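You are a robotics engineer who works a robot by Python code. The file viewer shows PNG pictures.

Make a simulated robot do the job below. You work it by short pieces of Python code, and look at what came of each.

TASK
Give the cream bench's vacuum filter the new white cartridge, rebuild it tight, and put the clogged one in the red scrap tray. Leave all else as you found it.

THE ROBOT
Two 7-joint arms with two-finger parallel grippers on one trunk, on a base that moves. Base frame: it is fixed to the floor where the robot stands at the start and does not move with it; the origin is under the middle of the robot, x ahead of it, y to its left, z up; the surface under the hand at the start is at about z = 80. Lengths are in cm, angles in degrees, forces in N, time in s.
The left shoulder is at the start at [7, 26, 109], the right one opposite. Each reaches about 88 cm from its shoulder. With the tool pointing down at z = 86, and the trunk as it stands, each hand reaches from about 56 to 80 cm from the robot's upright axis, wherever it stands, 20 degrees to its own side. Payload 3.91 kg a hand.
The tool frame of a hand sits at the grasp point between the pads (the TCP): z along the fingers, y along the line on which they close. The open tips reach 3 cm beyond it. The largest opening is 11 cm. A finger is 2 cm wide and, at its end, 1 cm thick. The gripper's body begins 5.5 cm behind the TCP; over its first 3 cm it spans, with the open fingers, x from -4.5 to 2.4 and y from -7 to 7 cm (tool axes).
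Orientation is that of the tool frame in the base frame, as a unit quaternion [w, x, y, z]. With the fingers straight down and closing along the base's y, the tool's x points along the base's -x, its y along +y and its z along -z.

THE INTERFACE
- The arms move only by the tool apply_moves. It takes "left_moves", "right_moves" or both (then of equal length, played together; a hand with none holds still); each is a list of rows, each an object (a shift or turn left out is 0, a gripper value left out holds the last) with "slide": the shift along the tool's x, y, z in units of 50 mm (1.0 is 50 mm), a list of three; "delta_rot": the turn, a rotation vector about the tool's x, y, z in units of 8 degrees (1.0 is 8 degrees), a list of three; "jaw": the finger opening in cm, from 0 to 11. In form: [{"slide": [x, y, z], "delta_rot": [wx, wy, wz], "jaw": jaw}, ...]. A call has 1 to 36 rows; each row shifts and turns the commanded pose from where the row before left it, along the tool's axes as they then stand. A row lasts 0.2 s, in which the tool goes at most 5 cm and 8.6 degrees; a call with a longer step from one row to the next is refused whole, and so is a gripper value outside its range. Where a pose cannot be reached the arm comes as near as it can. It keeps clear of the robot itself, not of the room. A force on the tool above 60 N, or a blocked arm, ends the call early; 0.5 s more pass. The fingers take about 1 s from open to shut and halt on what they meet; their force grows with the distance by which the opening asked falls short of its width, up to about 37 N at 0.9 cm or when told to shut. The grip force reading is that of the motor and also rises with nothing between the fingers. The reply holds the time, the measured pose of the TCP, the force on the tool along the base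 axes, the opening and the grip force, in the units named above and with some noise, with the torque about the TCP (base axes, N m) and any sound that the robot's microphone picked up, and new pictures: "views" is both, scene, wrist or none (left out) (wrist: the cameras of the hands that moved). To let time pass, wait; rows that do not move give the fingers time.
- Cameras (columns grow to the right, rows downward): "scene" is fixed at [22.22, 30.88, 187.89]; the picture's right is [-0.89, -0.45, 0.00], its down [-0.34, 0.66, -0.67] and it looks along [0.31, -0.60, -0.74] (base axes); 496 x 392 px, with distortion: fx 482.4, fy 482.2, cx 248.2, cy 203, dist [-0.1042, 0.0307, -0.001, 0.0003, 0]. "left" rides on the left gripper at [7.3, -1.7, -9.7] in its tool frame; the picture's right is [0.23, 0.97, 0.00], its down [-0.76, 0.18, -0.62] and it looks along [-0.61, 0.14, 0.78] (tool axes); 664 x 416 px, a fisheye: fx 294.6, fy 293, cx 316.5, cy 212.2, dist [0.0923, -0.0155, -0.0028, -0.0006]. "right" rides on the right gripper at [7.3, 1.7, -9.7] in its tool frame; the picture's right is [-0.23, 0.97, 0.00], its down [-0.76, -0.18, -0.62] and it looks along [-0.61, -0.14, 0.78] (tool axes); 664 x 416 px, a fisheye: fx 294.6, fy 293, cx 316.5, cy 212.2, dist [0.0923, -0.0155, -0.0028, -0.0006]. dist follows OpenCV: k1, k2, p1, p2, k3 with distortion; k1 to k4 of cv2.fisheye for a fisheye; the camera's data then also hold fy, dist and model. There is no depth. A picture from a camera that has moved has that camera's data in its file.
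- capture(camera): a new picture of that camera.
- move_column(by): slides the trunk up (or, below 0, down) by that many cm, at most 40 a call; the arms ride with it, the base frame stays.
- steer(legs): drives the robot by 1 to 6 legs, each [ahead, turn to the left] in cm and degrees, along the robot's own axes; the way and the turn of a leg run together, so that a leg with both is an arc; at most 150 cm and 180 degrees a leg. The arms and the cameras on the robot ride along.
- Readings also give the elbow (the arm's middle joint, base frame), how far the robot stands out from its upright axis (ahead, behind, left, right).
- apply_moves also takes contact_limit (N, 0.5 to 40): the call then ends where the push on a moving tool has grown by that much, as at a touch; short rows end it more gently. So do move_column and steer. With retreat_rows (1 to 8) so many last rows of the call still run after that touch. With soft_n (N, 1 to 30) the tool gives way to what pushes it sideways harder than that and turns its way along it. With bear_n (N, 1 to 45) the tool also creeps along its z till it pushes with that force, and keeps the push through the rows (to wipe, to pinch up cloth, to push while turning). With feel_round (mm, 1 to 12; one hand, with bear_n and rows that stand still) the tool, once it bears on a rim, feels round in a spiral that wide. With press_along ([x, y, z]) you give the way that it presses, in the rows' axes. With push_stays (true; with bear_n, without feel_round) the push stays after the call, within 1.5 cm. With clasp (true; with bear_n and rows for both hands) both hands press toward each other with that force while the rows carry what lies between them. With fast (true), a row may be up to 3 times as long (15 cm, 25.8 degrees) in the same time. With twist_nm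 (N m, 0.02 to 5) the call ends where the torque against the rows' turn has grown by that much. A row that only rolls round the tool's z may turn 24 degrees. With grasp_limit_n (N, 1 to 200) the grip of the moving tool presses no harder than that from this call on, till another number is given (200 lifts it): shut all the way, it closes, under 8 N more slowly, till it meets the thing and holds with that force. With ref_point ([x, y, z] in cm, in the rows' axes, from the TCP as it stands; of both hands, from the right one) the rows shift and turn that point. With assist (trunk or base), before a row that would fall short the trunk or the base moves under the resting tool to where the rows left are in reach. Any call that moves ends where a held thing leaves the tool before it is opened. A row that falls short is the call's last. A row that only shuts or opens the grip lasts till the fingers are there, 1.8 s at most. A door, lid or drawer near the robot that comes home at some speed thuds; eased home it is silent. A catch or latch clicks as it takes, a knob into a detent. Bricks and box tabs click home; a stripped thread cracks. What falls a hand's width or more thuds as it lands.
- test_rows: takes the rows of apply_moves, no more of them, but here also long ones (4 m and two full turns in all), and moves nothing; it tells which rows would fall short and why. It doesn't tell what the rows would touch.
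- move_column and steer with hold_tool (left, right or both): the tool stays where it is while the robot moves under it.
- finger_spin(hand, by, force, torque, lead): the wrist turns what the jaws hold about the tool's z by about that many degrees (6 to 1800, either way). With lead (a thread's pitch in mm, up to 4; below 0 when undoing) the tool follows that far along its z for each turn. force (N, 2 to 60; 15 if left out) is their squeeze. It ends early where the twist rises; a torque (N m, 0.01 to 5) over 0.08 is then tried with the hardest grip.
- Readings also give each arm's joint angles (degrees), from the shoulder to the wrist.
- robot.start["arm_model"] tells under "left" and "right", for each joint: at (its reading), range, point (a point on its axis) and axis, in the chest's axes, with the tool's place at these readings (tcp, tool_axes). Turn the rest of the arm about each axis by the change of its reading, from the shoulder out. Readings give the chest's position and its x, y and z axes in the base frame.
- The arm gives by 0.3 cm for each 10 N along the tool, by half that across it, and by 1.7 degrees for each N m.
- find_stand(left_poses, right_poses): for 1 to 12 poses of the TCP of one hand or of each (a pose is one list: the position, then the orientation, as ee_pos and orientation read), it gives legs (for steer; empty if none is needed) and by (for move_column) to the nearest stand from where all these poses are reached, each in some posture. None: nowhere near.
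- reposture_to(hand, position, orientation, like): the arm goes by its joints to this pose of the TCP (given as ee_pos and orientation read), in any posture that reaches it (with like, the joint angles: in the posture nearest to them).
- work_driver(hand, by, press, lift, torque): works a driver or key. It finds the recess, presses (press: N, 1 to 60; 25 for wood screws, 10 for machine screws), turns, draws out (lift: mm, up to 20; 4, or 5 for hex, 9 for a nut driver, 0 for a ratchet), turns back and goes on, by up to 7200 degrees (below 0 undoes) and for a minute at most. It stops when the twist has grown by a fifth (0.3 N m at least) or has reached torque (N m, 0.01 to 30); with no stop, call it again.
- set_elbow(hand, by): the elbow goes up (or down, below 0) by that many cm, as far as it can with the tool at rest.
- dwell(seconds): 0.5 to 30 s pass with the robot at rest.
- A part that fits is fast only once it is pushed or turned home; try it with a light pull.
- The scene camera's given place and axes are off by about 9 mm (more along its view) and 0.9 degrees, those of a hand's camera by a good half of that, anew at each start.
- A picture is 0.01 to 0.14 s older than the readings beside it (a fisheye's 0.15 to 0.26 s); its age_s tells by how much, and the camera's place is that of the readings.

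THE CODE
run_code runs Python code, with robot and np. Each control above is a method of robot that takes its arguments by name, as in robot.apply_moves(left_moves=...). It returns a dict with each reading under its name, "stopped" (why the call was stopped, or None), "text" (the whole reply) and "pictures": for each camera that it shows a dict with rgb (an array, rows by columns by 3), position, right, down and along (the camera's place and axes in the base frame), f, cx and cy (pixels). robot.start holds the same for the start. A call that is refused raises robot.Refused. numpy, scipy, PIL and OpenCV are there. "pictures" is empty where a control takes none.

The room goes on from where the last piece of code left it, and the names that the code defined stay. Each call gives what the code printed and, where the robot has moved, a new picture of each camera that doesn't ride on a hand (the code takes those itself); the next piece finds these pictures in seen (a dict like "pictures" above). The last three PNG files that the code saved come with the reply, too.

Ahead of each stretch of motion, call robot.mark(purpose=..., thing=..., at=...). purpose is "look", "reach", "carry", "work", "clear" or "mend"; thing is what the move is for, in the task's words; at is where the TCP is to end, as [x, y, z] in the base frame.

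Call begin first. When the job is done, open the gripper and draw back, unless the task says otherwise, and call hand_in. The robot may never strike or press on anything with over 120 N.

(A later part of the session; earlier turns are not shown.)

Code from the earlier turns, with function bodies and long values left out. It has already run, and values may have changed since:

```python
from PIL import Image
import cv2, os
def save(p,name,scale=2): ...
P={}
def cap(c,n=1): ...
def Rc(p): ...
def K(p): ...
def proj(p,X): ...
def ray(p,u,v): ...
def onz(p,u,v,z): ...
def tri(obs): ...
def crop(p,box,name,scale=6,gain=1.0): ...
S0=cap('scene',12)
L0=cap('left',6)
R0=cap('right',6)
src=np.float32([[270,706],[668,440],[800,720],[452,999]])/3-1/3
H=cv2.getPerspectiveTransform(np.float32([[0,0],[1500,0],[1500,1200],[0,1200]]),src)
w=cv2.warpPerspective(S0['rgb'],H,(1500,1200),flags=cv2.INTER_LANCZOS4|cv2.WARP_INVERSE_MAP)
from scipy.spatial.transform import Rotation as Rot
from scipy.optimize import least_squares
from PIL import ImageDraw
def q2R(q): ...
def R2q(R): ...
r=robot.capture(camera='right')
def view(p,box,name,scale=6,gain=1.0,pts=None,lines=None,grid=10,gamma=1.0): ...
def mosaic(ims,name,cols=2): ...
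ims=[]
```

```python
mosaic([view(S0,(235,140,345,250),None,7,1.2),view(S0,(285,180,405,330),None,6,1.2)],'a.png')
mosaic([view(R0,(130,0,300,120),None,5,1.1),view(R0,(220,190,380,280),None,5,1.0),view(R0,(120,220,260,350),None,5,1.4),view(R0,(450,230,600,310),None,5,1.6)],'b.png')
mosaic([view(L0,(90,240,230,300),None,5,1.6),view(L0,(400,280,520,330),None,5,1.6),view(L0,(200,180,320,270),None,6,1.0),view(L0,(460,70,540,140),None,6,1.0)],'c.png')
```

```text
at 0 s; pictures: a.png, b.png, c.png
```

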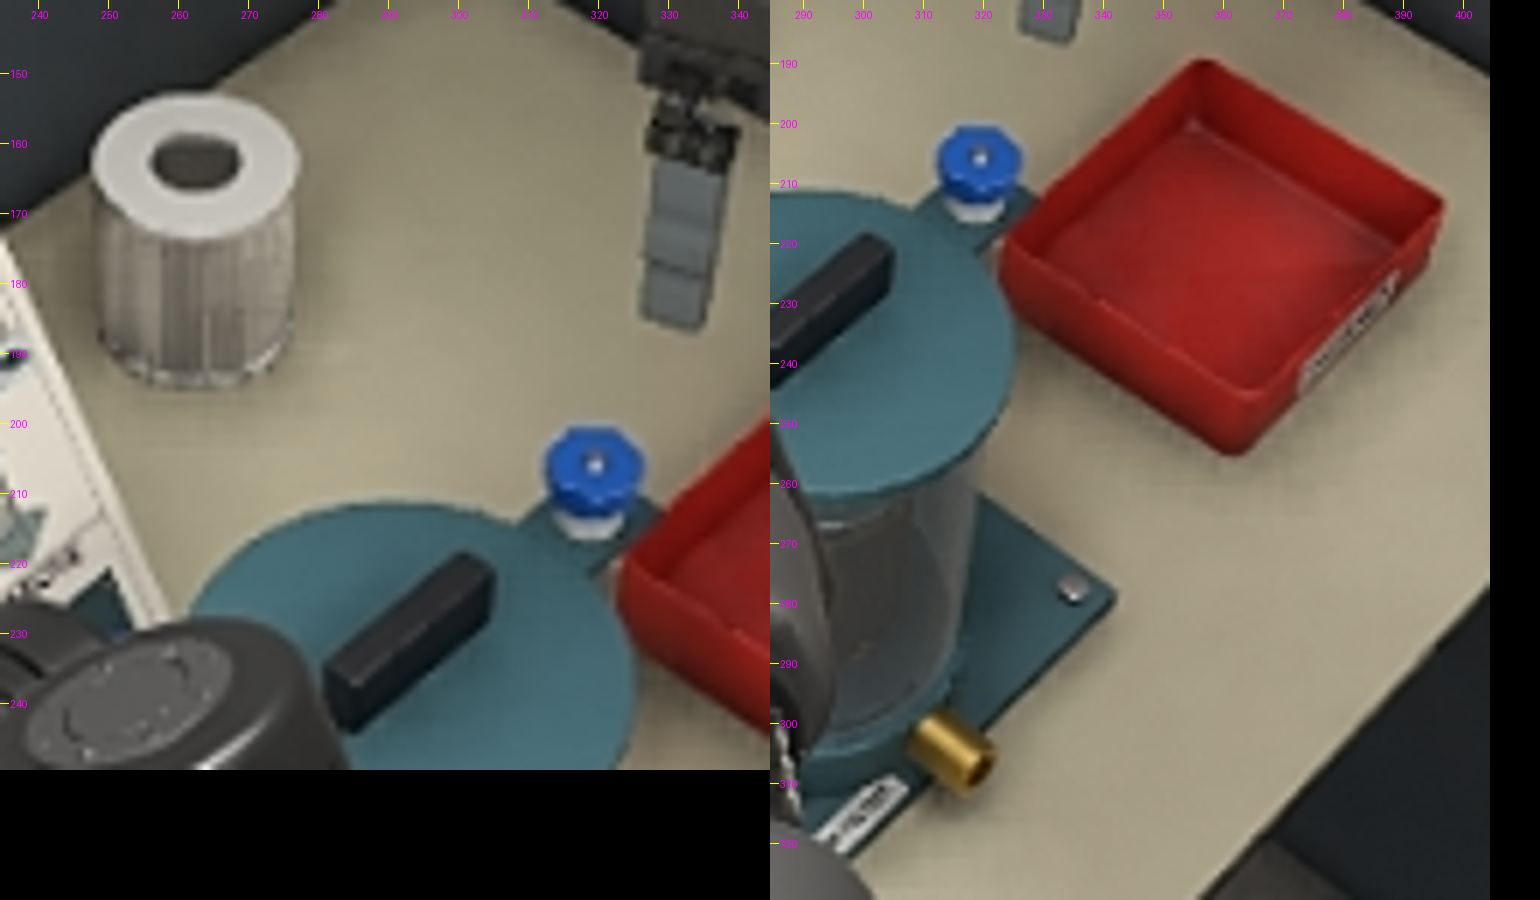

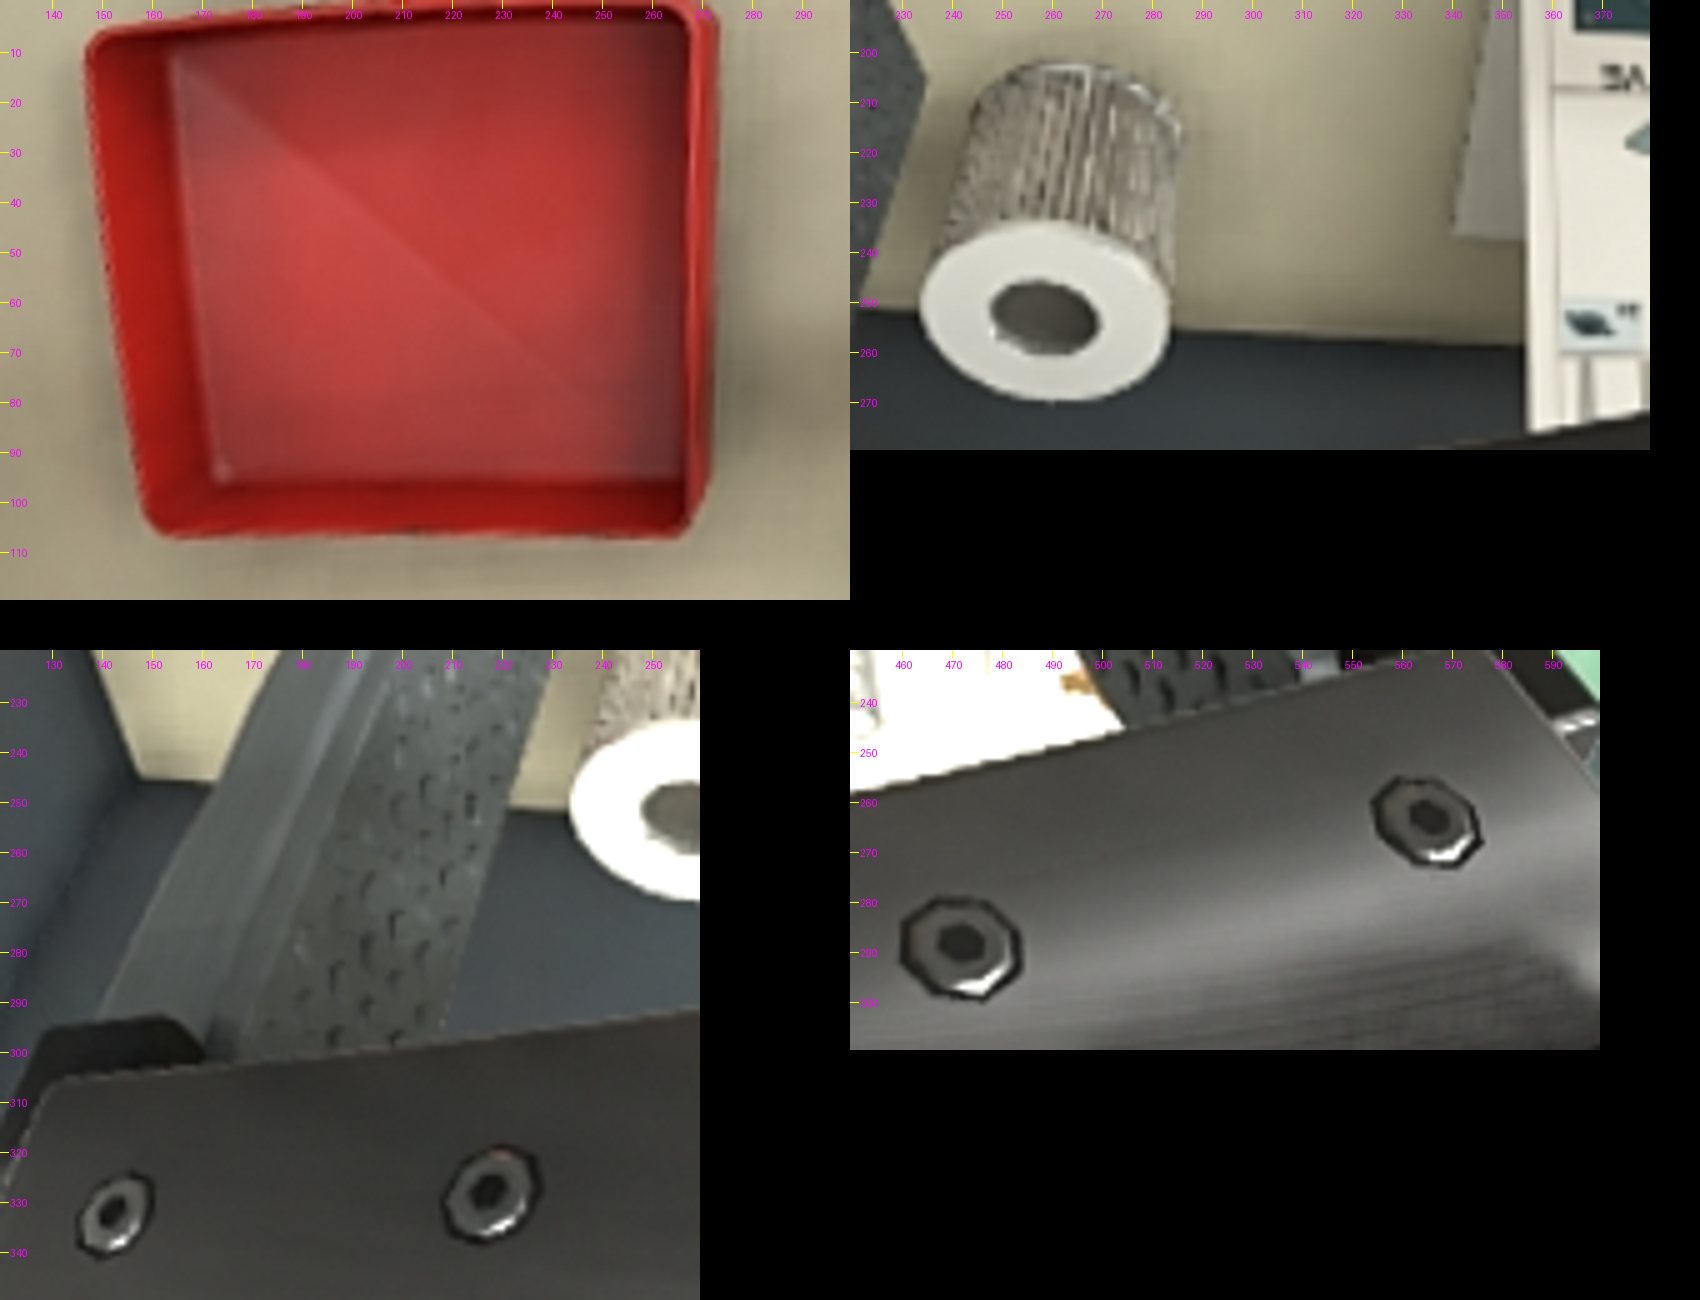

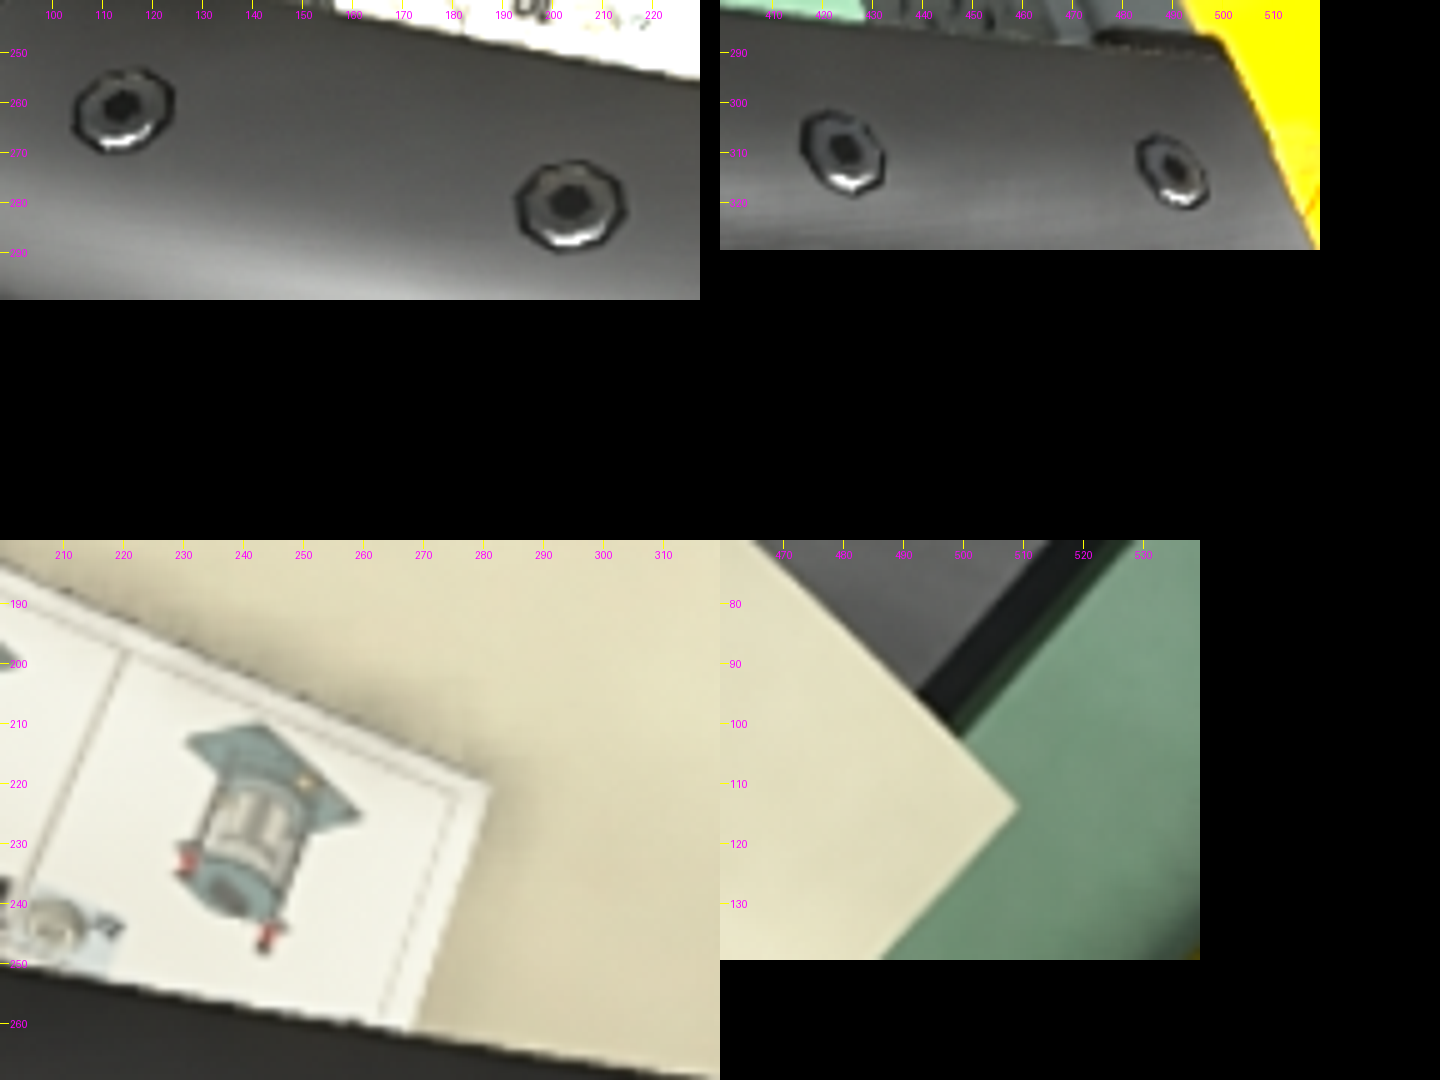

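```python
def mount(hand):
    s=1 if hand=='right' else -1
    a=np.arctan2(1.7,7.3)*s
    Rz=Rot.from_euler('z',a).as_matrix()
    t=np.arctan2(0.6232,0.7821)
    Rm=Rz@np.array([[0,1,0],[-np.cos(t),0,-np.sin(t)],[-np.sin(t),0,np.cos(t)]]).T
    return np.array([7.3,1.7*s,-9.7]),Rm
print(mount('right')[1].T)
DEL={'scene':np.zeros(6),'left':np.zeros(6),'right':np.zeros(6)}
def cor(p,D=None):
    D=(D or DEL)[p['cam']]
    R=Rc(p); q=dict(p); q['position']=p['position']+R@D[:3]
    R2=R@Rot.from_rotvec(np.radians(D[3:])).as_matrix()
    q['right'],q['down'],q['along']=R2.T
    return q
def toolcam(hand,D=None):
    t,R=mount(hand); p=dict(R0 if hand=='right' else L0); p['position']=t; p['right'],p['down'],p['along']=R.T
    return cor(p,D)
_cap=cap
def cap(c,n=6):
    p=_cap(c,n); p['cam']=c; return p
S0['cam']='scene';L0['cam']='left';R0['cam']='right'
OBS={
'rodR':[(S0,319.5,205.7),(R0,409.8,122.7)],
'rodL':[(L0,29.3,160.7),(R0,583.7,154.3)],
'boltNR':[(S0,335,277.3),(R0,356.7,12.3)],
'plateNL':[(L0,222,17.3),(R0,503,35)],
'cart':[(S0,262.4,162.6),(R0,258.4,253.1)],
'cornerFR':[(S0,297.3,130),(R0,147.3,245.2)],
'cardBL':[(S0,150.3,332.7),(L0,281.3,220.5),(R0,542.5,176.5)],
'plateNR':[(S0,342.3,278.5),(R0,347,1.2)],
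'rodLbase':[(L0,174,67.5)],
}
OBS.pop('rodLbase')
TOOLOBS=[('left',(1,-1),201.2,132.7),('left',(-1,-1),200.3,165.5),('left',(1,1),414.3,176),('left',(-1,1),400.8,204),
('right',(1,-1),220.7,176.2),('right',(-1,-1),234.8,205),('right',(1,1),446.2,126.8),('right',(-1,1),446.5,162)]
SCREW=[('left',0,-1,113.8,260.5),('left',1,-1,203.5,279.8),('left',1,1,424.4,309.4),('left',0,1,490.1,313.5),
('right',0,-1,142.1,331.9),('right',1,-1,217.4,327.6),('right',1,1,471.7,288.1),('right',0,1,565.2,262.9)]
def BA(verbose=True,zfix={'cornerFR':80,'cardBL':80.2}):
    names=list(OBS)
    x0=np.concatenate([DEL['scene'],DEL['left'],DEL['right'],[0.95,5.5,3.0],[2.3,5.5,-6,3.0]]+[tri([(cor(p),u,v) for p,u,v in OBS[n]])[0] for n in names])
    def res(x,show=False):
        D={'scene':x[:6],'left':x[6:12],'right':x[12:18]};f=x[18:21];sc=x[21:25];out=[]
        out+=list(x[:6]/np.array([.6,.6,1,.6,.6,.6]))+list(x[6:12]/.45)+list(x[12:18]/.45)
        out+=list((f-[1,5.5,3])/[.1,.05,.05]); out+=list((sc-[2.4,5.5,-6,3])/[.3,2,2,2])
        tc={h:toolcam(h,D) for h in ('left','right')}
        for h,(a,b),u,v in TOOLOBS:
            e=proj(tc[h],[a*f[0],b*f[1],f[2]])-[u,v]; out+=list(e/.6)
            if show: print('tip',h,e)
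        for h,k,s,u,v in SCREW:
            e=proj(tc[h],[sc[0],s*(sc[1] if k==0 else sc[3]),sc[2]])-[u,v]; out+=list(e/.6)
            if show: print('screw',h,e)
        cache={}
        for i,n in enumerate(names):
            X=x[25+3*i:28+3*i];es=[]
            for p,u,v in OBS[n]:
                if id(p) not in cache: cache[id(p)]=cor(p,D)
                e=proj(cache[id(p)],X)-[u,v]; out+=list(e/.7);es.append(e)
            if n in zfix: out.append((X[2]-zfix[n])/.7)
            if show: print(n,X,np.round(np.array(es).ravel(),1))
        return np.array(out)
    s=least_squares(res,x0,loss='soft_l1',f_scale=2)
    x=s.x; DEL['scene']=x[:6];DEL['left']=x[6:12];DEL['right']=x[12:18]
    if verbose: res(x,True); print(DEL,x[18:25])
    return {n:x[25+3*i:28+3*i] for i,n in enumerate(names)}
PT=BA()
```

```text
[[-0.23  0.97  0.  ]
 [-0.76 -0.18 -0.62]
 [-0.61 -0.14  0.78]]
tip left [-0.17  0.04]
tip left [0.19 0.13]
tip left [0.09 0.08]
tip left [ 0.04 -0.16]
tip right [-0.23 -0.25]
tip right [0.32 0.26]
tip right [0.11 0.2 ]
tip right [-0.16 -0.26]
screw left [-0.08  0.04]
screw left [ 0.08 -0.02]
screw left [-0.08 -0.  ]
screw left [ 0.05 -0.01]
screw right [-0.26 -0.16]
screw right [0.12 0.03]
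screw right [ 0.24 -0.  ]
screw right [-0.27  0.11]
rodR [ 41.69 -43.47 105.85] [0.1 0.  0.  0. ]
rodL [ 47.63 -25.65 105.98] [ 0.  -0.2  0.1  0.3]
boltNR [ 34.41 -42.79  81.72] [0.2 0.1 0.  0.1]
plateNL [ 40.6  -20.04  80.61] [-0.   0.1  0.  -0.1]
cart [ 67.63 -67.5   89.4 ] [ 0.   0.1 -0.   0. ]
cornerFR [ 68.13 -98.34  79.88] [ 0.1 -0.2  0.1 -0.1]
cardBL [70.14 -7.72 80.72] [-0.4 -0.1 -0.2 -0.2  0.1 -0.2]
plateNR [ 32.64 -43.71  81.09] [0. 0. 0. 0.]
{'scene': array([-0.18, -0.16, -1.5 ,  0.58, -0.02,  0.87]), 'left': array([ 0.44,  0.15, -0.17,  0.16, -0.02,  0.01]), 'right': array([-0.93,  0.11,  0.7 ,  0.14,  0.25,  0.96])} [ 0.94  5.5   3.    2.35  4.49 -6.31  2.46]
at 0 s; pictures: none, as the robot has not moved
```

```python
def setframe():
    global C,V,U,ANG,HS
    C=(PT['rodR']+PT['rodL'])/2; C[2]=0
    V=PT['rodL']-PT['rodR'];V[2]=0;HS=np.linalg.norm(V)/2;V/=2*HS;U=np.array([V[1],-V[0],0]);ANG=np.degrees(np.arctan2(U[1],U[0]))
    print(C,HS,ANG)
setframe()
def B(u,v,z): return C+u*U+v*V+np.array([0,0,z])
def toB(X): X=np.asarray(X,float); return np.array([(X-C)@U,(X-C)@V,X[2]])
def circ(c,r,n=60):
    a=np.linspace(0,2*np.pi,n); return np.array(c)+r*np.stack([np.cos(a),np.sin(a),0*a],1)
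def onvert(p,u,v,X):
    d=ray(p,u,v); t=((np.array(X)-p['position'])[:2]@d[:2])/(d[:2]@d[:2]); return p['position']+t*d
Sc,Lc,Rcc=cor(S0),cor(L0),cor(R0)
def fitcirc(obs,x0,fix={}):
    def res(x):
        o=[]
        for p,u,v in obs:
            X=onz(p,u,v,x[2]); o.append(np.hypot(*(X[:2]-x[:2]))-x[3])
        for k,val in fix.items(): o.append((x[k]-val)*10)
        return o
    s=least_squares(res,x0); return s.x,np.array(s.fun)
l6=lambda x,y:(Lc,x/6-.5,y/6-.5); r5=lambda x,y:(Rcc,320+x/5-.5,y/5-.5)
print('lid top',fitcirc([l6(60,190),l6(130,310),l6(190,470),l6(220,650),r5(545,465),r5(680,285),r5(900,200),r5(1100,275),r5(1205,480),r5(1198,600),r5(1130,760),r5(1050,855),r5(490,720),r5(600,910),(Sc,291,211.5),(Sc,325,236),(Sc,270,218.5)],[*C[:2],102,7]))
print('ear corner', [toB(x) for x in [tri([l6(475,795),r5(1320,652)])[0],tri([l6(222,660),r5(1198,608)])[0]]])
print('ear lower', onvert(*l6(518,790),tri([l6(475,795),r5(1320,652)])[0]))
print('handle',toB(tri([(Sc,305,221.5),r5(805,615)])[0]),toB(tri([(Sc,284,237.5),r5(1115,680)])[0]),toB(tri([(Sc,281,234.5),r5(1085,750)])[0]))
print('knob top R',fitcirc([r5(430,505),r5(505,505),r5(548,570),r5(535,645),r5(470,700),r5(385,690),r5(345,620),r5(365,540)],[*PT['rodR'][:2],105,1.7],{0:PT['rodR'][0],1:PT['rodR'][1]}))
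print('knob top L',fitcirc([l6(180,828),l6(100,845),l6(85,920),l6(140,1030),l6(235,1085),l6(297,1050),l6(290,950)],[*PT['rodL'][:2],105,1.7],{0:PT['rodL'][0],1:PT['rodL'][1]}))
print('cart new',fitcirc([(Sc,247.6,162.5),(Sc,277.2,163),(Sc,262,153),(Sc,262,173.5),(Rcc,233.6,250),(Rcc,283.5,254),(Rcc,258,233.8),(Rcc,260,269.8)],[*PT['cart'],3.5]))
print('cart hole',fitcirc([(Sc,256,162.5),(Sc,269,163),(Rcc,247.3,252),(Rcc,269.6,254),(Rcc,258,245.6),(Rcc,260,260.8)],[*PT['cart'],1.5],{2:89.4}))
fx={0:C[0],1:C[1]}
print('cap',fitcirc([l6(100,140),l6(200,140),l6(300,240),l6(365,400),l6(378,520),l6(320,655)],[*C[:2],95,3.7],fx))
print('cart bottom',fitcirc([l6(560,62),l6(660,105),l6(725,200),l6(742,320),l6(690,450),r5(560,228),r5(450,290),r5(410,400)],[*C[:2],84,3.7],fx))
print('glass bottom',fitcirc([l6(770,0),l6(860,150),l6(885,320),l6(860,440),l6(700,570),l6(600,595),r5(560,122),r5(400,190),r5(305,350)],[*C[:2],84,6],fx))
print('base top',fitcirc([l6(820,0),l6(900,150),l6(918,300),l6(890,430),r5(530,105),r5(380,175),r5(285,330)],[*C[:2],84,7],fx))
for n in PT: print(n,toB(PT[n]))
print('tray',[toB(x) for x in [tri([(Sc,356.5,189.5),(Rcc,160,106)])[0],tri([(Sc,396.5,213.5),(Rcc,147.5,7)])[0],tri([(Sc,323,222),(Rcc,267,106)])[0],tri([(Sc,363,245),(Rcc,272,1)])[0]]])
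print('bench',toB(onz(Sc,454,221,80)),toB(onz(Sc,33,314,80)),toB(onz(Lc,509,113.7,80)))
print('card', toB(onz(Rcc,353,159,80.3)),toB(onz(Rcc,340,236.5,80.3)))
cb=onz(Rcc,353,159,80.3)
for uv in [(222.3,146.3),(89.7,235)]:
    d=ray(Sc,*uv); vv=toB(cb)[1] if uv[0]>200 else toB(PT['cardBL'])[1]
    t=(vv-toB(Sc['position'])[1])/(d@V); print('card top',toB(Sc['position']+t*d))
```

```text
[ 44.66 -34.56   0.  ] 9.391947490778628 -18.427765271864633
lid top (array([ 44.6 , -34.57, 102.97,   7.53]), array([-0.1 ,  0.02,  0.08, -0.06, -0.04,  0.13,  0.09, -0.1 , -0.03,  0.  ,  0.05,  0.14,  0.1 ,  0.03, -0.02, -0.1 , -0.2 ]))
ear corner [array([ -1.62,  11.31, 103.08]), array([ -1.74,   7.36, 103.02])]
ear lower [ 46.92 -23.17 102.51]
handle [ -0.71  -3.42 105.66] [ -0.55   3.41 105.66] [  0.64   3.27 105.75]
knob top R (array([ 41.69, -43.47, 105.47,   1.66]), array([-0.01,  0.12,  0.02,  0.  ,  0.02, -0.07, -0.12,  0.03, -0.01,  0.02]))
knob top L (array([ 47.63, -25.65, 105.81,   1.67]), array([ 0.01, -0.06,  0.01,  0.05, -0.02, -0.03,  0.04,  0.  ,  0.  ]))
cart new (array([ 67.63, -67.46,  89.32,   4.62]), array([-0.1 , -0.09, -0.03,  0.05, -0.03, -0.09,  0.12,  0.17]))
cart hole (array([ 67.65, -67.53,  89.4 ,   2.01]), array([-0.06,  0.01, -0.  ,  0.05, -0.03,  0.03,  0.01]))
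cap (array([ 44.66, -34.56,  96.82,   4.65]), array([ 0.02,  0.08, -0.05, -0.03,  0.07, -0.09, -0.01, -0.  ]))
cart bottom (array([ 44.66, -34.56,  86.21,   4.56]), array([-0.09, -0.04,  0.02,  0.  , -0.05,  0.15,  0.06, -0.06, -0.01, -0.  ]))
glass bottom (array([ 44.65, -34.56,  84.87,   7.07]), array([-0.06, -0.13, -0.06,  0.03, -0.38,  0.03,  0.33,  0.08,  0.17, -0.07, -0.05]))
base top (array([ 44.66, -34.56,  85.34,   7.94]), array([ 0.01,  0.06,  0.01, -0.14, -0.  , -0.01,  0.07, -0.01, -0.01]))
rodR [ -0.    -9.39 105.85]
rodL [ -0.     9.39 105.98]
boltNR [ -7.12 -11.05  81.72]
plateNL [-8.44 12.49 80.61]
cart [ 32.2  -23.99  89.4 ]
cornerFR [ 42.43 -53.09  79.88]
cardBL [15.69 33.52 80.72]
plateNR [ -8.51 -12.48  81.09]
tray [array([  6.96, -39.09,  84.63]), array([ -7.54, -38.7 ,  85.4 ]), array([  6.96, -22.79,  83.28]), array([ -7.58, -21.99,  86.03])]
bench [-20.01 -53.23  80.  ] [41.98 52.18 80.  ] [-19.6   52.69  80.  ]
card [16.73 -8.1  80.3 ] [35.45 -7.96 80.3 ]
card top [ 31.97  -8.1  105.81]
card top [ 31.36  33.52 105.66]
at 0 s; pictures: none, as the robot has not moved
```

```python
AM=robot.start['arm_model']
def fk(hand,q,chest=np.array([0.09,-0.06,108.91])):
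    m=AM[hand];R=np.eye(3);t=np.zeros(3);pts=[];axs=[]
    for i in range(7):
        a=np.array(m['axis'][i]);a=a/np.linalg.norm(a);p=np.array(m['point'][i])
        pts.append(R@p+t+chest);axs.append(R@a)
        th=np.radians(q[i]-m['at'][i]);Kx=np.array([[0,-a[2],a[1]],[a[2],0,-a[0]],[-a[1],a[0],0]])
        Ri=np.eye(3)+np.sin(th)*Kx+(1-np.cos(th))*Kx@Kx
        t=t+R@(p-Ri@p);R=R@Ri
    return R@np.array(m['tcp'])+t+chest,R@np.array(m['tool_axes']).T,np.array(pts),np.array(axs)
def ik(hand,X,R,q0,chest,w=0.002):
    rg=np.array(AM[hand]['range']);mid=rg.mean(1);hw=(rg[:,1]-rg[:,0])/2
    def res(q):
        p,Rq,_,_=fk(hand,q,chest)
        return np.concatenate([p-X,30*Rot.from_matrix(Rq.T@R).as_rotvec(),w*50*((q-mid)/hw)**3])
    s=least_squares(res,np.clip(q0,rg[:,0]+.5,rg[:,1]-.5),bounds=(rg[:,0],rg[:,1]),max_nfev=40)
    return s.x,np.linalg.norm(s.fun[:6]),np.min(np.minimum(s.x-rg[:,0],rg[:,1]-s.x))
RD=np.diag([-1.,1,-1])
def ori(yaw=0,tilt=0):
    # yaw in bench frame (0: closing along v, camera toward the robot); tilt>0: fingers point away from the camera side
    return Rot.from_euler('z',ANG+yaw,degrees=True).as_matrix()@Rot.from_euler('y',-tilt,degrees=True).as_matrix()@RD
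qR=np.array(robot.start['right_joint angles'])
tests={'knobR':(0,-9.4,107.5),'knobL':(0,9.4,107.5),'high':(0,0,121),'wing':(0,0,100),'low':(0,0,88),'p1':(-14,20,83),'p2':(0,24,83),'p3':(5,40,83),'p4':(-10,42,83),'p5':(-14,-20,83),'p6':(-14,-35,83),'p7':(14,-18,83),'p8':(16,-35,83),'tray':(0,-30.7,90),'glassL':(-5,28,102),'new':(32.2,-24,89)}
for dz in (0,10,20):
    print('trunk',dz)
    for n,b in tests.items():
        q,e,mg=ik('right',B(*b),ori(0),qR,np.array([0.09,-0.06,108.91+dz]))
        print('  ',n,np.round(q),round(e,2),round(mg))
```

```text
trunk 0
   knobR [-15. 139.  22. 112. -68.  42. 155.] 0.0 8
   knobL [-43. 147.  66. 104. -84.  39. 172.] 1.49 0
   high [-17. 147.  42.  99. -84.  54. 153.] 3.11 0
   wing [-47. 132.  64. 117. -84.  28. 172.] 0.4 0
   low [-66. 128.  67. 119. -79.  12. 172.] 1.34 0
   p1 [-66. 147.  50. 121. -46.  11. 172.] 16.78 0
   p2 [-66. 147.  57. 108. -54.  15. 172.] 13.09 0
   p3 [-66. 147.  60. 106. -45.  12. 172.] 24.6 0
   p4 [-66. 147.  59. 117. -39.   9. 172.] 28.19 0
   p5 [ -7. 120. -26. 141. -46.  -4. 152.] 0.0 3
   p6 [ 26. 119. -61. 119. -50.   8. 120.] 0.0 25
   p7 [-57. 131.  22.  82. -51.  27. 138.] 0.0 9
   p8 [-63. 129.   2.  54. -36.  48. 124.] 0.0 3
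   tray [-10. 121. -17. 103. -56.  24. 127.] 0.0 26
   glassL [-66. 147.  90. 104. -84.  28. 172.] 14.95 0
   new [-66. 147. -12.  43.  -2.  61. 162.] 6.24 0
trunk 10
   knobR [-24. 132.  22. 120. -63.  28. 163.] 0.0 9
   knobL [-58. 144.  71. 106. -84.  27. 172.] 3.51 0
   high [-22. 146.  38. 109. -71.  47. 165.] 0.0 1
   wing [-66. 128.  71. 119. -83.  14. 172.] 1.27 0
   low [-66. 135.  40. 117. -53.   2. 172.] 1.33 0
   p1 [-66. 147.  25. 133. -18. -14. 172.] 16.61 0
   p2 [-66. 147.  41. 113. -35.   6. 172.] 16.36 0
   p3 [-66. 147.  48. 110. -33.   6. 172.] 27.92 0
   p4 [-66. 147.  45. 123. -26.  -1. 172.] 30.64 0
   p5 [-27. 103. -13. 133. -51. -17. 147.] 0.0 11
   p6 [ 19. 108. -68. 113. -39.  -1. 118.] 0.0 31
   p7 [-66. 143.  -2.  82. -14.  26. 157.] 0.82 0
   p8 [-66. 129.  -6.  65. -14.  36. 139.] 3.57 0
   tray [-23. 111. -11. 100. -52.  13. 126.] 0.0 32
   glassL [-66. 147.  74. 107. -69.  23. 172.] 15.65 0
   new [-66. 144.  -6.  57.  -8.  44. 157.] 9.83 0
trunk 20
   knobR [-39. 128.  23. 122. -56.  13. 164.] 0.0 8
   knobL [-66. 143.  63. 108. -72.  18. 172.] 4.66 0
   high [-45. 133.  63. 117. -84.  29. 172.] 0.21 0
   wing [-66. 133.  46. 118. -59.   4. 172.] 1.32 0
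   low [-66. 147.  13. 115. -22.  -3. 172.] 4.42 0
   p1 [-66. 147.  20. 132. -14. -14. 172.] 20.51 0
   p2 [-66. 147.  29. 117. -23.  -1. 172.] 21.52 0
   p3 [-66. 147.  39. 113. -25.   2. 172.] 32.68 0
   p4 [-66. 147.  36. 125. -19.  -5. 172.] 34.72 0
   p5 [ 15.  83. -57. 120. -56. -26. 135.] 0.0 24
   p6 [  6.  95. -65. 102. -31.  -5. 114.] 0.0 42
   p7 [-66. 137.  -1.  90. -13.  14. 154.] 8.92 0
   p8 [-66. 123.  -2.  75. -15.  22. 136.] 10.28 0
   tray [-53. 109.   3.  94. -39.   8. 127.] 0.0 13
   glassL [-66. 147.  56. 113. -49.  13. 172.] 17.36 0
   new [-66. 141.  -3.  68. -10.  30. 154.] 15.2 0
at 0 s; pictures: none, as the robot has not moved
```

```python
import time
t0=time.time()
seeds={'right':[np.array([-10,130,10,100,-60,40,130.]),np.array([100,20,90,90,40,40,0.]),np.array([140,-10,120,84,40,59,160.]),np.array([140,-10,120,84,40,59,-160.]),np.array([60,60,-60,90,-20,40,100.]),np.array([60,60,-60,90,-20,40,-100.]),np.array([120,30,-100,90,0,40,-100.]),np.array([120,30,-100,90,0,40,100.])]}
for dz in (0,12):
    print('trunk',dz)
    for n,b in tests.items():
        sols=[ik('right',B(*b),ori(0),s,np.array([0.09,-0.06,108.91+dz])) for s in seeds['right']]
        sols=[s for s in sols if s[1]<0.1]; sols.sort(key=lambda s:-s[2])
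        print('  ',n,[(np.round(s[0]).astype(int).tolist(),round(s[2])) for s in sols[:1]])
print(time.time()-t0)
```

```text
trunk 0
   knobR [([-15, 139, 22, 112, -68, 42, 155], 8)]
   knobL [([153, -23, 144, 110, 52, 46, -146], 0)]
   high [([161, -12, 132, 94, 69, 66, -139], 9)]
   wing [([140, -21, 127, 120, 53, 33, -166], 2)]
   low [([125, -19, 132, 123, 49, 14, -168], 4)]
   p1 [([111, 12, -117, 131, -60, 2, -137], 13)]
   p2 [([111, 11, -125, 100, -57, 16, -164], 8)]
   p3 [([98, -17, -118, 39, -76, 28, 166], 6)]
   p4 [([106, -15, -114, 80, -64, 20, -155], 8)]
   p5 [([135, 24, 128, 140, 22, -5, 143], 4)]
   p6 [([23, 119, -61, 119, -48, 9, 120], 25)]
   p7 [([105, 9, 115, 78, 66, 20, -160], 12)]
   p8 [([101, 41, 124, 37, 69, 38, -154], 15)]
   tray [([-10, 121, -17, 103, -56, 24, 127], 26)]
   glassL [([135, 5, -120, 101, -57, 40, -157], 15)]
   new []
trunk 12
   knobR [([-27, 131, 23, 121, -61, 25, 163], 9)]
   knobL [([133, 31, -130, 117, -60, 26, -172], 0)]
   high [([153, 39, -134, 110, -77, 43, 167], 5)]
   wing [([125, -19, 132, 123, 49, 14, -168], 4)]
   low [([107, -18, 132, 117, 50, -1, -164], 5)]
   p1 [([93, 10, -122, 121, -62, -13, -145], 22)]
   p2 [([96, 9, -127, 92, -54, 5, -169], 3)]
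   p3 [([84, -22, -131, 27, -65, 31, 166], 1)]
   p4 [([91, -18, -120, 71, -61, 11, -160], 5)]
   p5 [([13, 90, -44, 131, -66, -19, 145], 13)]
   p6 [([28, 105, -76, 111, -42, -3, 116], 33)]
   p7 [([86, 57, -110, 68, -68, 6, 121], 16)]
   p8 [([82, 50, -135, 25, -57, 42, 98], 12)]
   tray [([-28, 109, -7, 99, -51, 11, 125], 33)]
   glassL [([120, 6, -120, 104, -57, 23, -154], 18)]
   new []
20.540809631347656
at 0 s; pictures: none, as the robot has not moved
```

```python
def fk0(hand,q): return fk(hand,q,np.zeros(3))
def fik(hand,X,R,q0,chest,head=0,freeyaw=False,it=60):
    Rh=Rot.from_euler('z',head,degrees=True).as_matrix()
    X=Rh.T@(X-chest);R=Rh.T@R
    rg=np.array(AM[hand]['range']);q=np.clip(np.array(q0,float),rg[:,0],rg[:,1])
    for k in range(it):
        p,Rq,pts,axs=fk0(hand,q)
        J=np.vstack([np.cross(axs,p-pts).T,30*axs.T])
        if freeyaw:
            er=np.cross(Rq[:,2],R[:,2]); J[:,6]=0; Pz=np.eye(3)-np.outer(R[:,2],R[:,2]); J[3:]=Pz@J[3:]
        else: er=Rot.from_matrix(R@Rq.T).as_rotvec()
        e=np.concatenate([X-p,30*er]); n=np.linalg.norm(e)
        if n>8: e*=8/n
        Jp=J.T@np.linalg.inv(J@J.T+0.5*np.eye(6))
        g=np.exp(-(q-rg[:,0])/10)-np.exp(-(rg[:,1]-q)/10)
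        if freeyaw: g[6]=0
        dq=Jp@e+(np.eye(7)-Jp@J)@g*(0.15 if k<it-12 else 0)
        q=np.clip(q+np.degrees(dq),rg[:,0],rg[:,1])
    m=np.minimum(q-rg[:,0],rg[:,1]-q)
    return q,n,(m[:6].min() if freeyaw else m.min())
t0=time.time()
def rmap(head,dz,z,seed,hand='right',base=(0,0),us=(24,16,8,0,-8,-16),vs=(40,30,20,10,0,-10,-20,-30,-40)):
    print('head',head,'dz',dz,'z',z)
    for u in us:
        row=[]
        for v in vs:
            q,e,m=fik(hand,B(u,v,z),ori(0),seed,np.array([base[0],base[1],108.9+dz]),head,True,40)
            row.append('%3d'%m if e<.15 else '  .')
        print('%4d'%u,' '.join(row))
sA=np.array([-10,125,10,100,-60,30,100.])
for head in (0,20,35):
    for dz in (0,):
        for z in (83,108): rmap(head,dz,z,sA)
print(time.time()-t0)
```

```text
head 0 dz 0 z 83
  24   .   .   .   .   .   .   .   .   .
  16   .   .   .   .   .   5   7   6   .
   8   .   .   .   .   4  13  20  24  20
   0   .   .   .   .   8  18  28  29  27
  -8   .   .   .   .   6   6  14  25  27
 -16   .   .   .   .   .   .   0  14  27
head 0 dz 0 z 108
  24   .   .   .   .   .   .   .   .   .
  16   .   .   .   .   .   .   .   0   9
   8   .   .   .   .   .   3   5   6   8
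   0   .   .   .   .   3   8   9   9  10
  -8   .   .   .   .   7  11  10   8   8
 -16   .   .   .   0   0   1   8   5   4
head 20 dz 0 z 83
  24   .   .   .   6  13  19  21  14   .
  16   .   .   5  14  25  29  27  25  35
   8   .   .   7  18  25  27  27  29  28
   0   .   .   6   9   8  13  23  24  25
  -8   .   .   2   .   .   .  10  14  15
 -16   .   .   .   .   .   .   0   4   5
head 20 dz 0 z 108
  24   .   .   .   .   2   6  10  19   .
  16   .   .   .   3   7   8  10  14  24
   8   .   .   1   7   9   8   8   9  16
   0   .   .   4  10  10   7   4   3   7
  -8   .   .   5   4   2   5   0   .   0
 -16   .   .   1   .   .   .   .   .   .
head 35 dz 0 z 83
  24   .   6  17  31  27  25  26  32   .
  16   2  12  24  28  26  29  29  30  22
   8   3  14  21  17  20  23  19  19  25
   0   1  11   5   1   3  12   9   8  12
  -8   .   3   .   .   .   0   0   0   1
 -16   .   .   .   .   .   .   0   0   .
head 35 dz 0 z 108
  24   .   .   4   8  10  12  18  24   .
  16   .   2   7   9   8   7   8  17  22
   8   .   5   9   9   6   2   1   5  19
   0   .   7  11   9   3   .   .   .   5
  -8   .   7   1   .   .   .   .   .   .
 -16   .   3   .   .   .   .   .   .   .
9.02470874786377
at 0 s; pictures: none, as the robot has not moved
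```

```python
tests={'knR':(0,-9.4,107.5,0),'knL':(0,9.4,107.5,0),'knLup':(0,9.4,112,0),'gl':(-6.9,0,102,0),'glup':(-6.9,0,119,0),'wing':(0,0,100,0),'low':(0,0,89,0),'cup':(0,0,113,0),'tray':(0,-30.7,89,0),'glP':(11,-42,98,0),'glPup':(11,-42,112,0),'lidP':(6,23,84,0),'lidP2':(18,-20,84,0),'s1':(13,-14,83,0),'s2':(20,-28,83,0),'s3':(0,17,83,0),'s4':(9,16,83,0),'new0':(32.2,-24,88,0),'new20':(32.2,-24,87,20)}
print('          ',' '.join('%5s'%n for n in tests))
for head in (12,18,24,30):
    for dz in (0,7,14):
        row=[]
        for n,b in tests.items():
            q,e,m=fik('right',B(*b[:3]),ori(-15,b[3]),sA,np.array([0.1,0,108.9+dz]),head,True,45)
            row.append('%5d'%m if e<.15 else '    .')
        print('%4d %4d '%(head,dz),' '.join(row))
view(S0,(380,200,496,392),'a.png',6,2.0)
```

```text
knR   knL knLup    gl  glup  wing   low   cup  tray   glP glPup  lidP lidP2    s1    s2    s3    s4  new0 new20
  12    0     10     6     3     2     0    14    11     5    25    25    15     .    24    28    16     2     2     .     7
  12    7     16    10     8     .     8    11    13    11    30    26    20     .    12    17     3     .     .     .     .
  12   14     14    12    11     .     4    12    10    14    38    27    25     .     .     1     .     .     .     .     .
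  18    0      9    10     6     .     0    10     7     5    20    26    19     2    29    29    30     8     9     .    18
  18    7     15    12    11     .     8     7     9    12    26    27    23     .    27    32    14     1     2     .     5
  18   14     12     9    11     .     1     8    14    10    33    27    26     .     6    12     .     .     .     .     .
  24    0      5    11     7     .     .     7     4     4    14    26    22     9    27    27    26    11    16     .    30
  24    7     11     8    12     .     6     4     6    11    20    27    24     3    26    30     5     5     7     .    15
  24   14     10     5     7     .     .     5    11     7    27    29    26     .    24    34    16     .     .     .    21
  30    0      1    11     7     .     .     5     2     2     8    27    22    16    28    30    28     6    23     8    27
  30    7      6     5     9     .     2     2     4     8    14    28    25     8    34    37    33    11    14     .    29
  30   14     10     1     3     .     .     3    10     5    20    31    27     .    43    45    46     .     1     .    37
at 0 s; pictures: a.png
```

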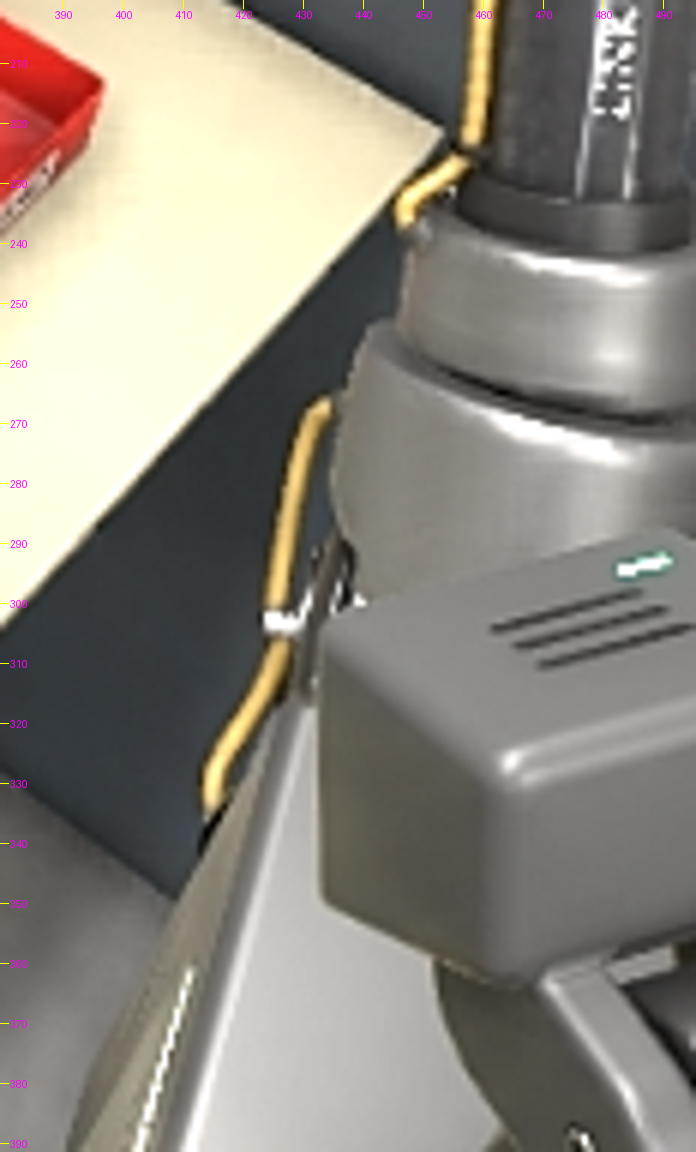

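```python
print('wall floor line',toB(onz(Sc,370,320,0)),toB(onz(Sc,410,348,0)))
print('wall corner',toB(tri([(Sc,303.7,54.7),(Rcc,88,360)])[0]),tri([(Sc,303.7,54.7),(Rcc,88,360)])[1])
for head,dz in ((12,5),(16,5)):
    rmap(head,dz,83.3,sA,us=(24,20,16,12,0,-11,-14),vs=(-12,-18,-24,-30,-36,-42,-46))
ch=np.array([0.1,0,113.9])
for b in [(-14,-24,83),(-14,-44,83),(2,-45,83),(14,-38,98),(18,-22,84),(0,-30,89),(0,9.4,107),(0,0,89),(6.9,0,102),(6.9,0,119),(0,-6.9,102),(-6.9,0,102),(-4.9,-4.9,102),(4.9,-4.9,102)]:
    for yaw in (0,90):
        q,e,m=fik('right',B(*b),ori(yaw),sA,ch,14)
        p,R,pts,ax=fk0('right',q); Rh=Rot.from_euler('z',14,degrees=True).as_matrix()
        print(b,yaw,np.round(q),round(e,2),round(m),'elbow',toB(Rh@pts[3]+ch).round(),'j5',toB(Rh@pts[4]+ch).round())
```

```text
wall floor line [ -5.28 -54.76   0.  ] [-25.55 -55.57   0.  ]
wall corner [ 42.74 -53.98 109.79] [array([ 0.6, -0.5]), array([ 1.2, -0.4])]
head 12 dz 5 z 83.3
  24   1   1   .   .   .   .   .
  20   8   9   9   6   .   .   .
  16  14  18  20  19  13   2   .
  12  21  28  31  28  26  22  11
   0  20  25  31  33  34  34  34
 -11   .   6  13  23  24  24  26
 -14   .   1   9  19  20  21  22
head 16 dz 5 z 83.3
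  24   6   6   4   .   .   .   .
  20  14  16  16  13   4   .   .
  16  22  29  30  27  24  10   .
  12  32  29  26  25  23  26  25
   0  18  24  31  32  32  34  36
 -11   .   5  14  20  19  20  22
 -14   .   1  10  17  16  16  18
(-14, -24, 83) 0 [ 44. 123. -91. 134. -43.  -8. 129.] 0.0 10 elbow [-26. -34. 127.] j5 [-13. -25. 110.]
(-14, -24, 83) 90 [ 42. 123. -91. 134. -42.  -8.  39.] 0.0 10 elbow [-26. -34. 127.] j5 [-13. -25. 110.]
(-14, -44, 83) 0 [  53.  127. -106.   96.  -41.   16.   96.] 0.0 20 elbow [-30. -36. 125.] j5 [-14. -42. 109.]
(-14, -44, 83) 90 [  49.  126. -107.   97.  -36.   17.    8.] 0.0 21 elbow [-29. -35. 126.] j5 [-14. -42. 109.]
(2, -45, 83) 0 [ 32. 107. -82.  68. -47.  30.  97.] 0.0 37 elbow [-17. -33. 121.] j5 [  2. -41. 109.]
(2, -45, 83) 90 [ 24. 108. -80.  70. -40.  32.  12.] 0.0 39 elbow [-16. -32. 122.] j5 [  1. -41. 109.]
(14, -38, 98) 0 [-19. 117. -32.  56. -55.  50. 102.] 0.0 29 elbow [ -8. -24. 128.] j5 [ 13. -32. 122.]
(14, -38, 98) 90 [-19. 119. -36.  59. -49.  51.  17.] 0.0 28 elbow [ -8. -24. 129.] j5 [ 12. -32. 122.]
(18, -22, 84) 0 [-45. 114.   1.  74. -47.  27. 128.] 0.0 21 elbow [ -4. -22. 122.] j5 [ 16. -19. 110.]
(18, -22, 84) 90 [-45. 116.  -5.  76. -41.  29.  41.] 0.0 21 elbow [ -3. -21. 123.] j5 [ 15. -19. 110.]
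(0, -30, 89) 0 [ 30. 118. -65. 106. -53.  15. 121.] 0.0 29 elbow [-20. -32. 128.] j5 [ -1. -28. 115.]
(0, -30, 89) 90 [ 27. 119. -65. 106. -50.  16.  32.] 0.0 28 elbow [-20. -32. 129.] j5 [ -1. -28. 115.]
(0, 9.4, 107) 0 [-29. 131.  45. 126. -73.  33. 172.] 9.3 0 elbow [ -7. -14. 136.] j5 [ -4.   9. 132.]
(0, 9.4, 107) 90 [-24. 135.  36. 127. -65.  34. 100.] 0.0 12 elbow [ -8. -14. 139.] j5 [ -4.   9. 132.]
(0, 0, 89) 0 [-34. 123.  12. 133. -53.   3. 172.] 3.87 0 elbow [ -4. -18. 130.] j5 [ -0.   0. 116.]
(0, 0, 89) 90 [-34. 123.  12. 133. -53.   3.  89.] 0.0 11 elbow [ -4. -18. 130.] j5 [ -0.   0. 116.]
(6.9, 0, 102) 0 [-21. 127.  18. 116. -66.  27. 167.] 0.0 5 elbow [ -8. -18. 135.] j5 [  3.   1. 128.]
(6.9, 0, 102) 90 [-20. 130.  13. 117. -61.  28.  78.] 0.0 17 elbow [ -9. -18. 136.] j5 [  3.   1. 128.]
(6.9, 0, 119) 0 [ -9. 144.  13. 100. -75.  52. 151.] 0.0 3 elbow [-15. -13. 144.] j5 [  2.   3. 143.]
(6.9, 0, 119) 90 [ -9. 145.  12. 100. -74.  52.  61.] 0.0 2 elbow [-15. -13. 144.] j5 [  2.   3. 143.]
(0, -6.9, 102) 0 [  3. 127.  -7. 130. -62.  25. 166.] 0.0 6 elbow [-15. -24. 137.] j5 [ -3.  -6. 128.]
(0, -6.9, 102) 90 [  3. 128.  -8. 130. -61.  25.  76.] 0.0 14 elbow [-16. -24. 137.] j5 [ -3.  -6. 128.]
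(-6.9, 0, 102) 0 [ -5. 147. -12. 144. -30.  20. 172.] 6.91 0 elbow [-17. -14. 145.] j5 [ -9.  -1. 128.]
(-6.9, 0, 102) 90 [ -3. 130.   9. 144. -57.  24. 101.] 2.18 0 elbow [-14. -21. 138.] j5 [ -9.  -1. 129.]
(-4.9, -4.9, 102) 0 [  4. 137. -13. 141. -47.  23. 172.] 1.87 0 elbow [-18. -21. 141.] j5 [ -8.  -5. 128.]
(-4.9, -4.9, 102) 90 [  6. 128.  -5. 142. -60.  25.  87.] 0.0 2 elbow [-17. -24. 137.] j5 [ -8.  -5. 128.]
(4.9, -4.9, 102) 0 [ -9. 126.   3. 120. -64.  27. 163.] 0.0 9 elbow [-12. -22. 136.] j5 [  2.  -4. 128.]
(4.9, -4.9, 102) 90 [ -9. 128.   1. 121. -61.  27.  73.] 0.0 19 elbow [-12. -21. 137.] j5 [  2.  -4. 128.]
at 0 s; pictures: none, as the robot has not moved
```

```python
for head in (14,17,20):
    for dz in (-8,-3,2,6):
        ch=np.array([0.1,0,108.9+dz]);row=[]
        for t in (0,8,15,22):
            q,e,m=fik('right',B(32.2,-24,89),ori(-20,t),sA,ch,head,True,45); row.append('%3d'%m if e<.15 else '  .')
        row.append('|')
        for t in (8,15):
          for z in (95,111):
            q,e,m=fik('right',B(0,0,z),ori(25,t),sA,ch,head,False,45); row.append('%3d'%m if e<.15 else '  .')
        row.append('|')
        for b in [(0,9.4,107),(0,9.4,111),(0,0,89),(0,0,100),(0,0,111),(4.9,-4.9,102),(4.9,-4.9,119),(18,-22,84),(-14,-30,83)]:
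            q,e,m=fik('right',B(*b),ori(90),sA,ch,head,False,45); row.append('%3d'%m if e<.15 else '  .')
        print(head,'%3d'%dz,' '.join(row))
```

```text
14  -8   .   7  14  21 |  10   2   6   6 |   1   .  11  10   .   7   .  22   7
14  -3   .   3  10  17 |   7   8   2  11 |   6   2  10  14   4  12   .  26  11
14   2   .   .   5  11 |   5  13   1  12 |   9   7  10  12   9  16   0  27  16
14   6   .   .   .   5 |   5  12   1   8 |  11   9  11  10  13  19   4  19  20
17  -8   .  12  18  24 |   8   2   4   5 |   2   .   9  10   .   7   .  24   3
17  -3   .   8  15  23 |   5   8   1  10 |   7   3   8  13   4  12   .  29   7
17   2   .   2   9  17 |   3  12   .  10 |  11   8   8  10  10  16   0  33  13
17   6   .   .   3  10 |   3  10   .   6 |  13  11   9   8  13  20   4  27  18
20  -8   .  16  23  28 |   7   2   3   5 |   3   .   8  10   .   7   .  26   0
20  -3   .  12  20  31 |   3   7   .   9 |   8   4   6  12   4  12   .  31   3
20   2   .   6  14  24 |   2  12   .   9 |  12   9   6   8   9  16   0  33   9
20   6   .   .   8  16 |   1   9   .   5 |  11  12   8   7  13  19   4  35  14
at 0 s; pictures: none, as the robot has not moved
```

```python
robot.mark(purpose='reach',thing='vacuum filter',at=[51.7,-36.6,116.9])
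r=robot.steer(legs=[[0,16]])
print(r['text'])
R1=cap('right');L1=cap('left');S1=cap('scene')
view(R1,(0,0,664,416),'a.png',2,1.0,grid=50,pts=[proj(cor(R1),PT[n]) for n in PT])
view(L1,(0,0,664,416),'b.png',2,1.0,grid=50)
view(S1,(0,0,496,392),'c.png',3,1.2,grid=50)
```

```text
clock: 1.7
left_ee_pos: [45.63, 4.53, 108.85]
left_orientation: [0.001, -0.137, 0.991, 0.001]
left_wrist_force: [0.5, 0.1, 0.1]
left_moment: [0.01, -0.03, 0.01]
left_grip_width: 11.02
left_gripper_force: 0.0
left_joint angles: [147.3, -14.7, -123.7, 84.1, -40.3, 59.3, -160.7]
left_elbow: [23.02, 20.61, 138.58]
right_ee_pos: [51.45, -36.89, 116.9]
right_orientation: [0.0, -0.136, 0.991, 0.0]
right_wrist_force: [-0.8, 0.0, 0.0]
right_moment: [0.02, 0.03, 0.02]
right_grip_width: 11.0
right_gripper_force: 0.2
right_joint angles: [-7.8, 145.4, 12.5, 94.7, -82.2, 54.3, 109.3]
right_elbow: [26.37, -41.36, 139.78]
trunk travel left (down, up): [-60.0, 34.0]
robot x, y, heading: [0.03, -0.56, 15.4]
stands out: [50.1, 28.4, 33.0, 56.4]
chest position: [0.11, -0.02, 108.91]
chest axes: [[0.9628, 0.2703, -0.0003], [-0.2703, 0.9628, -0.0001], [0.0002, 0.0002, 1.0]]
at 2 s; pictures: scene, a.png, b.png, c.png
```

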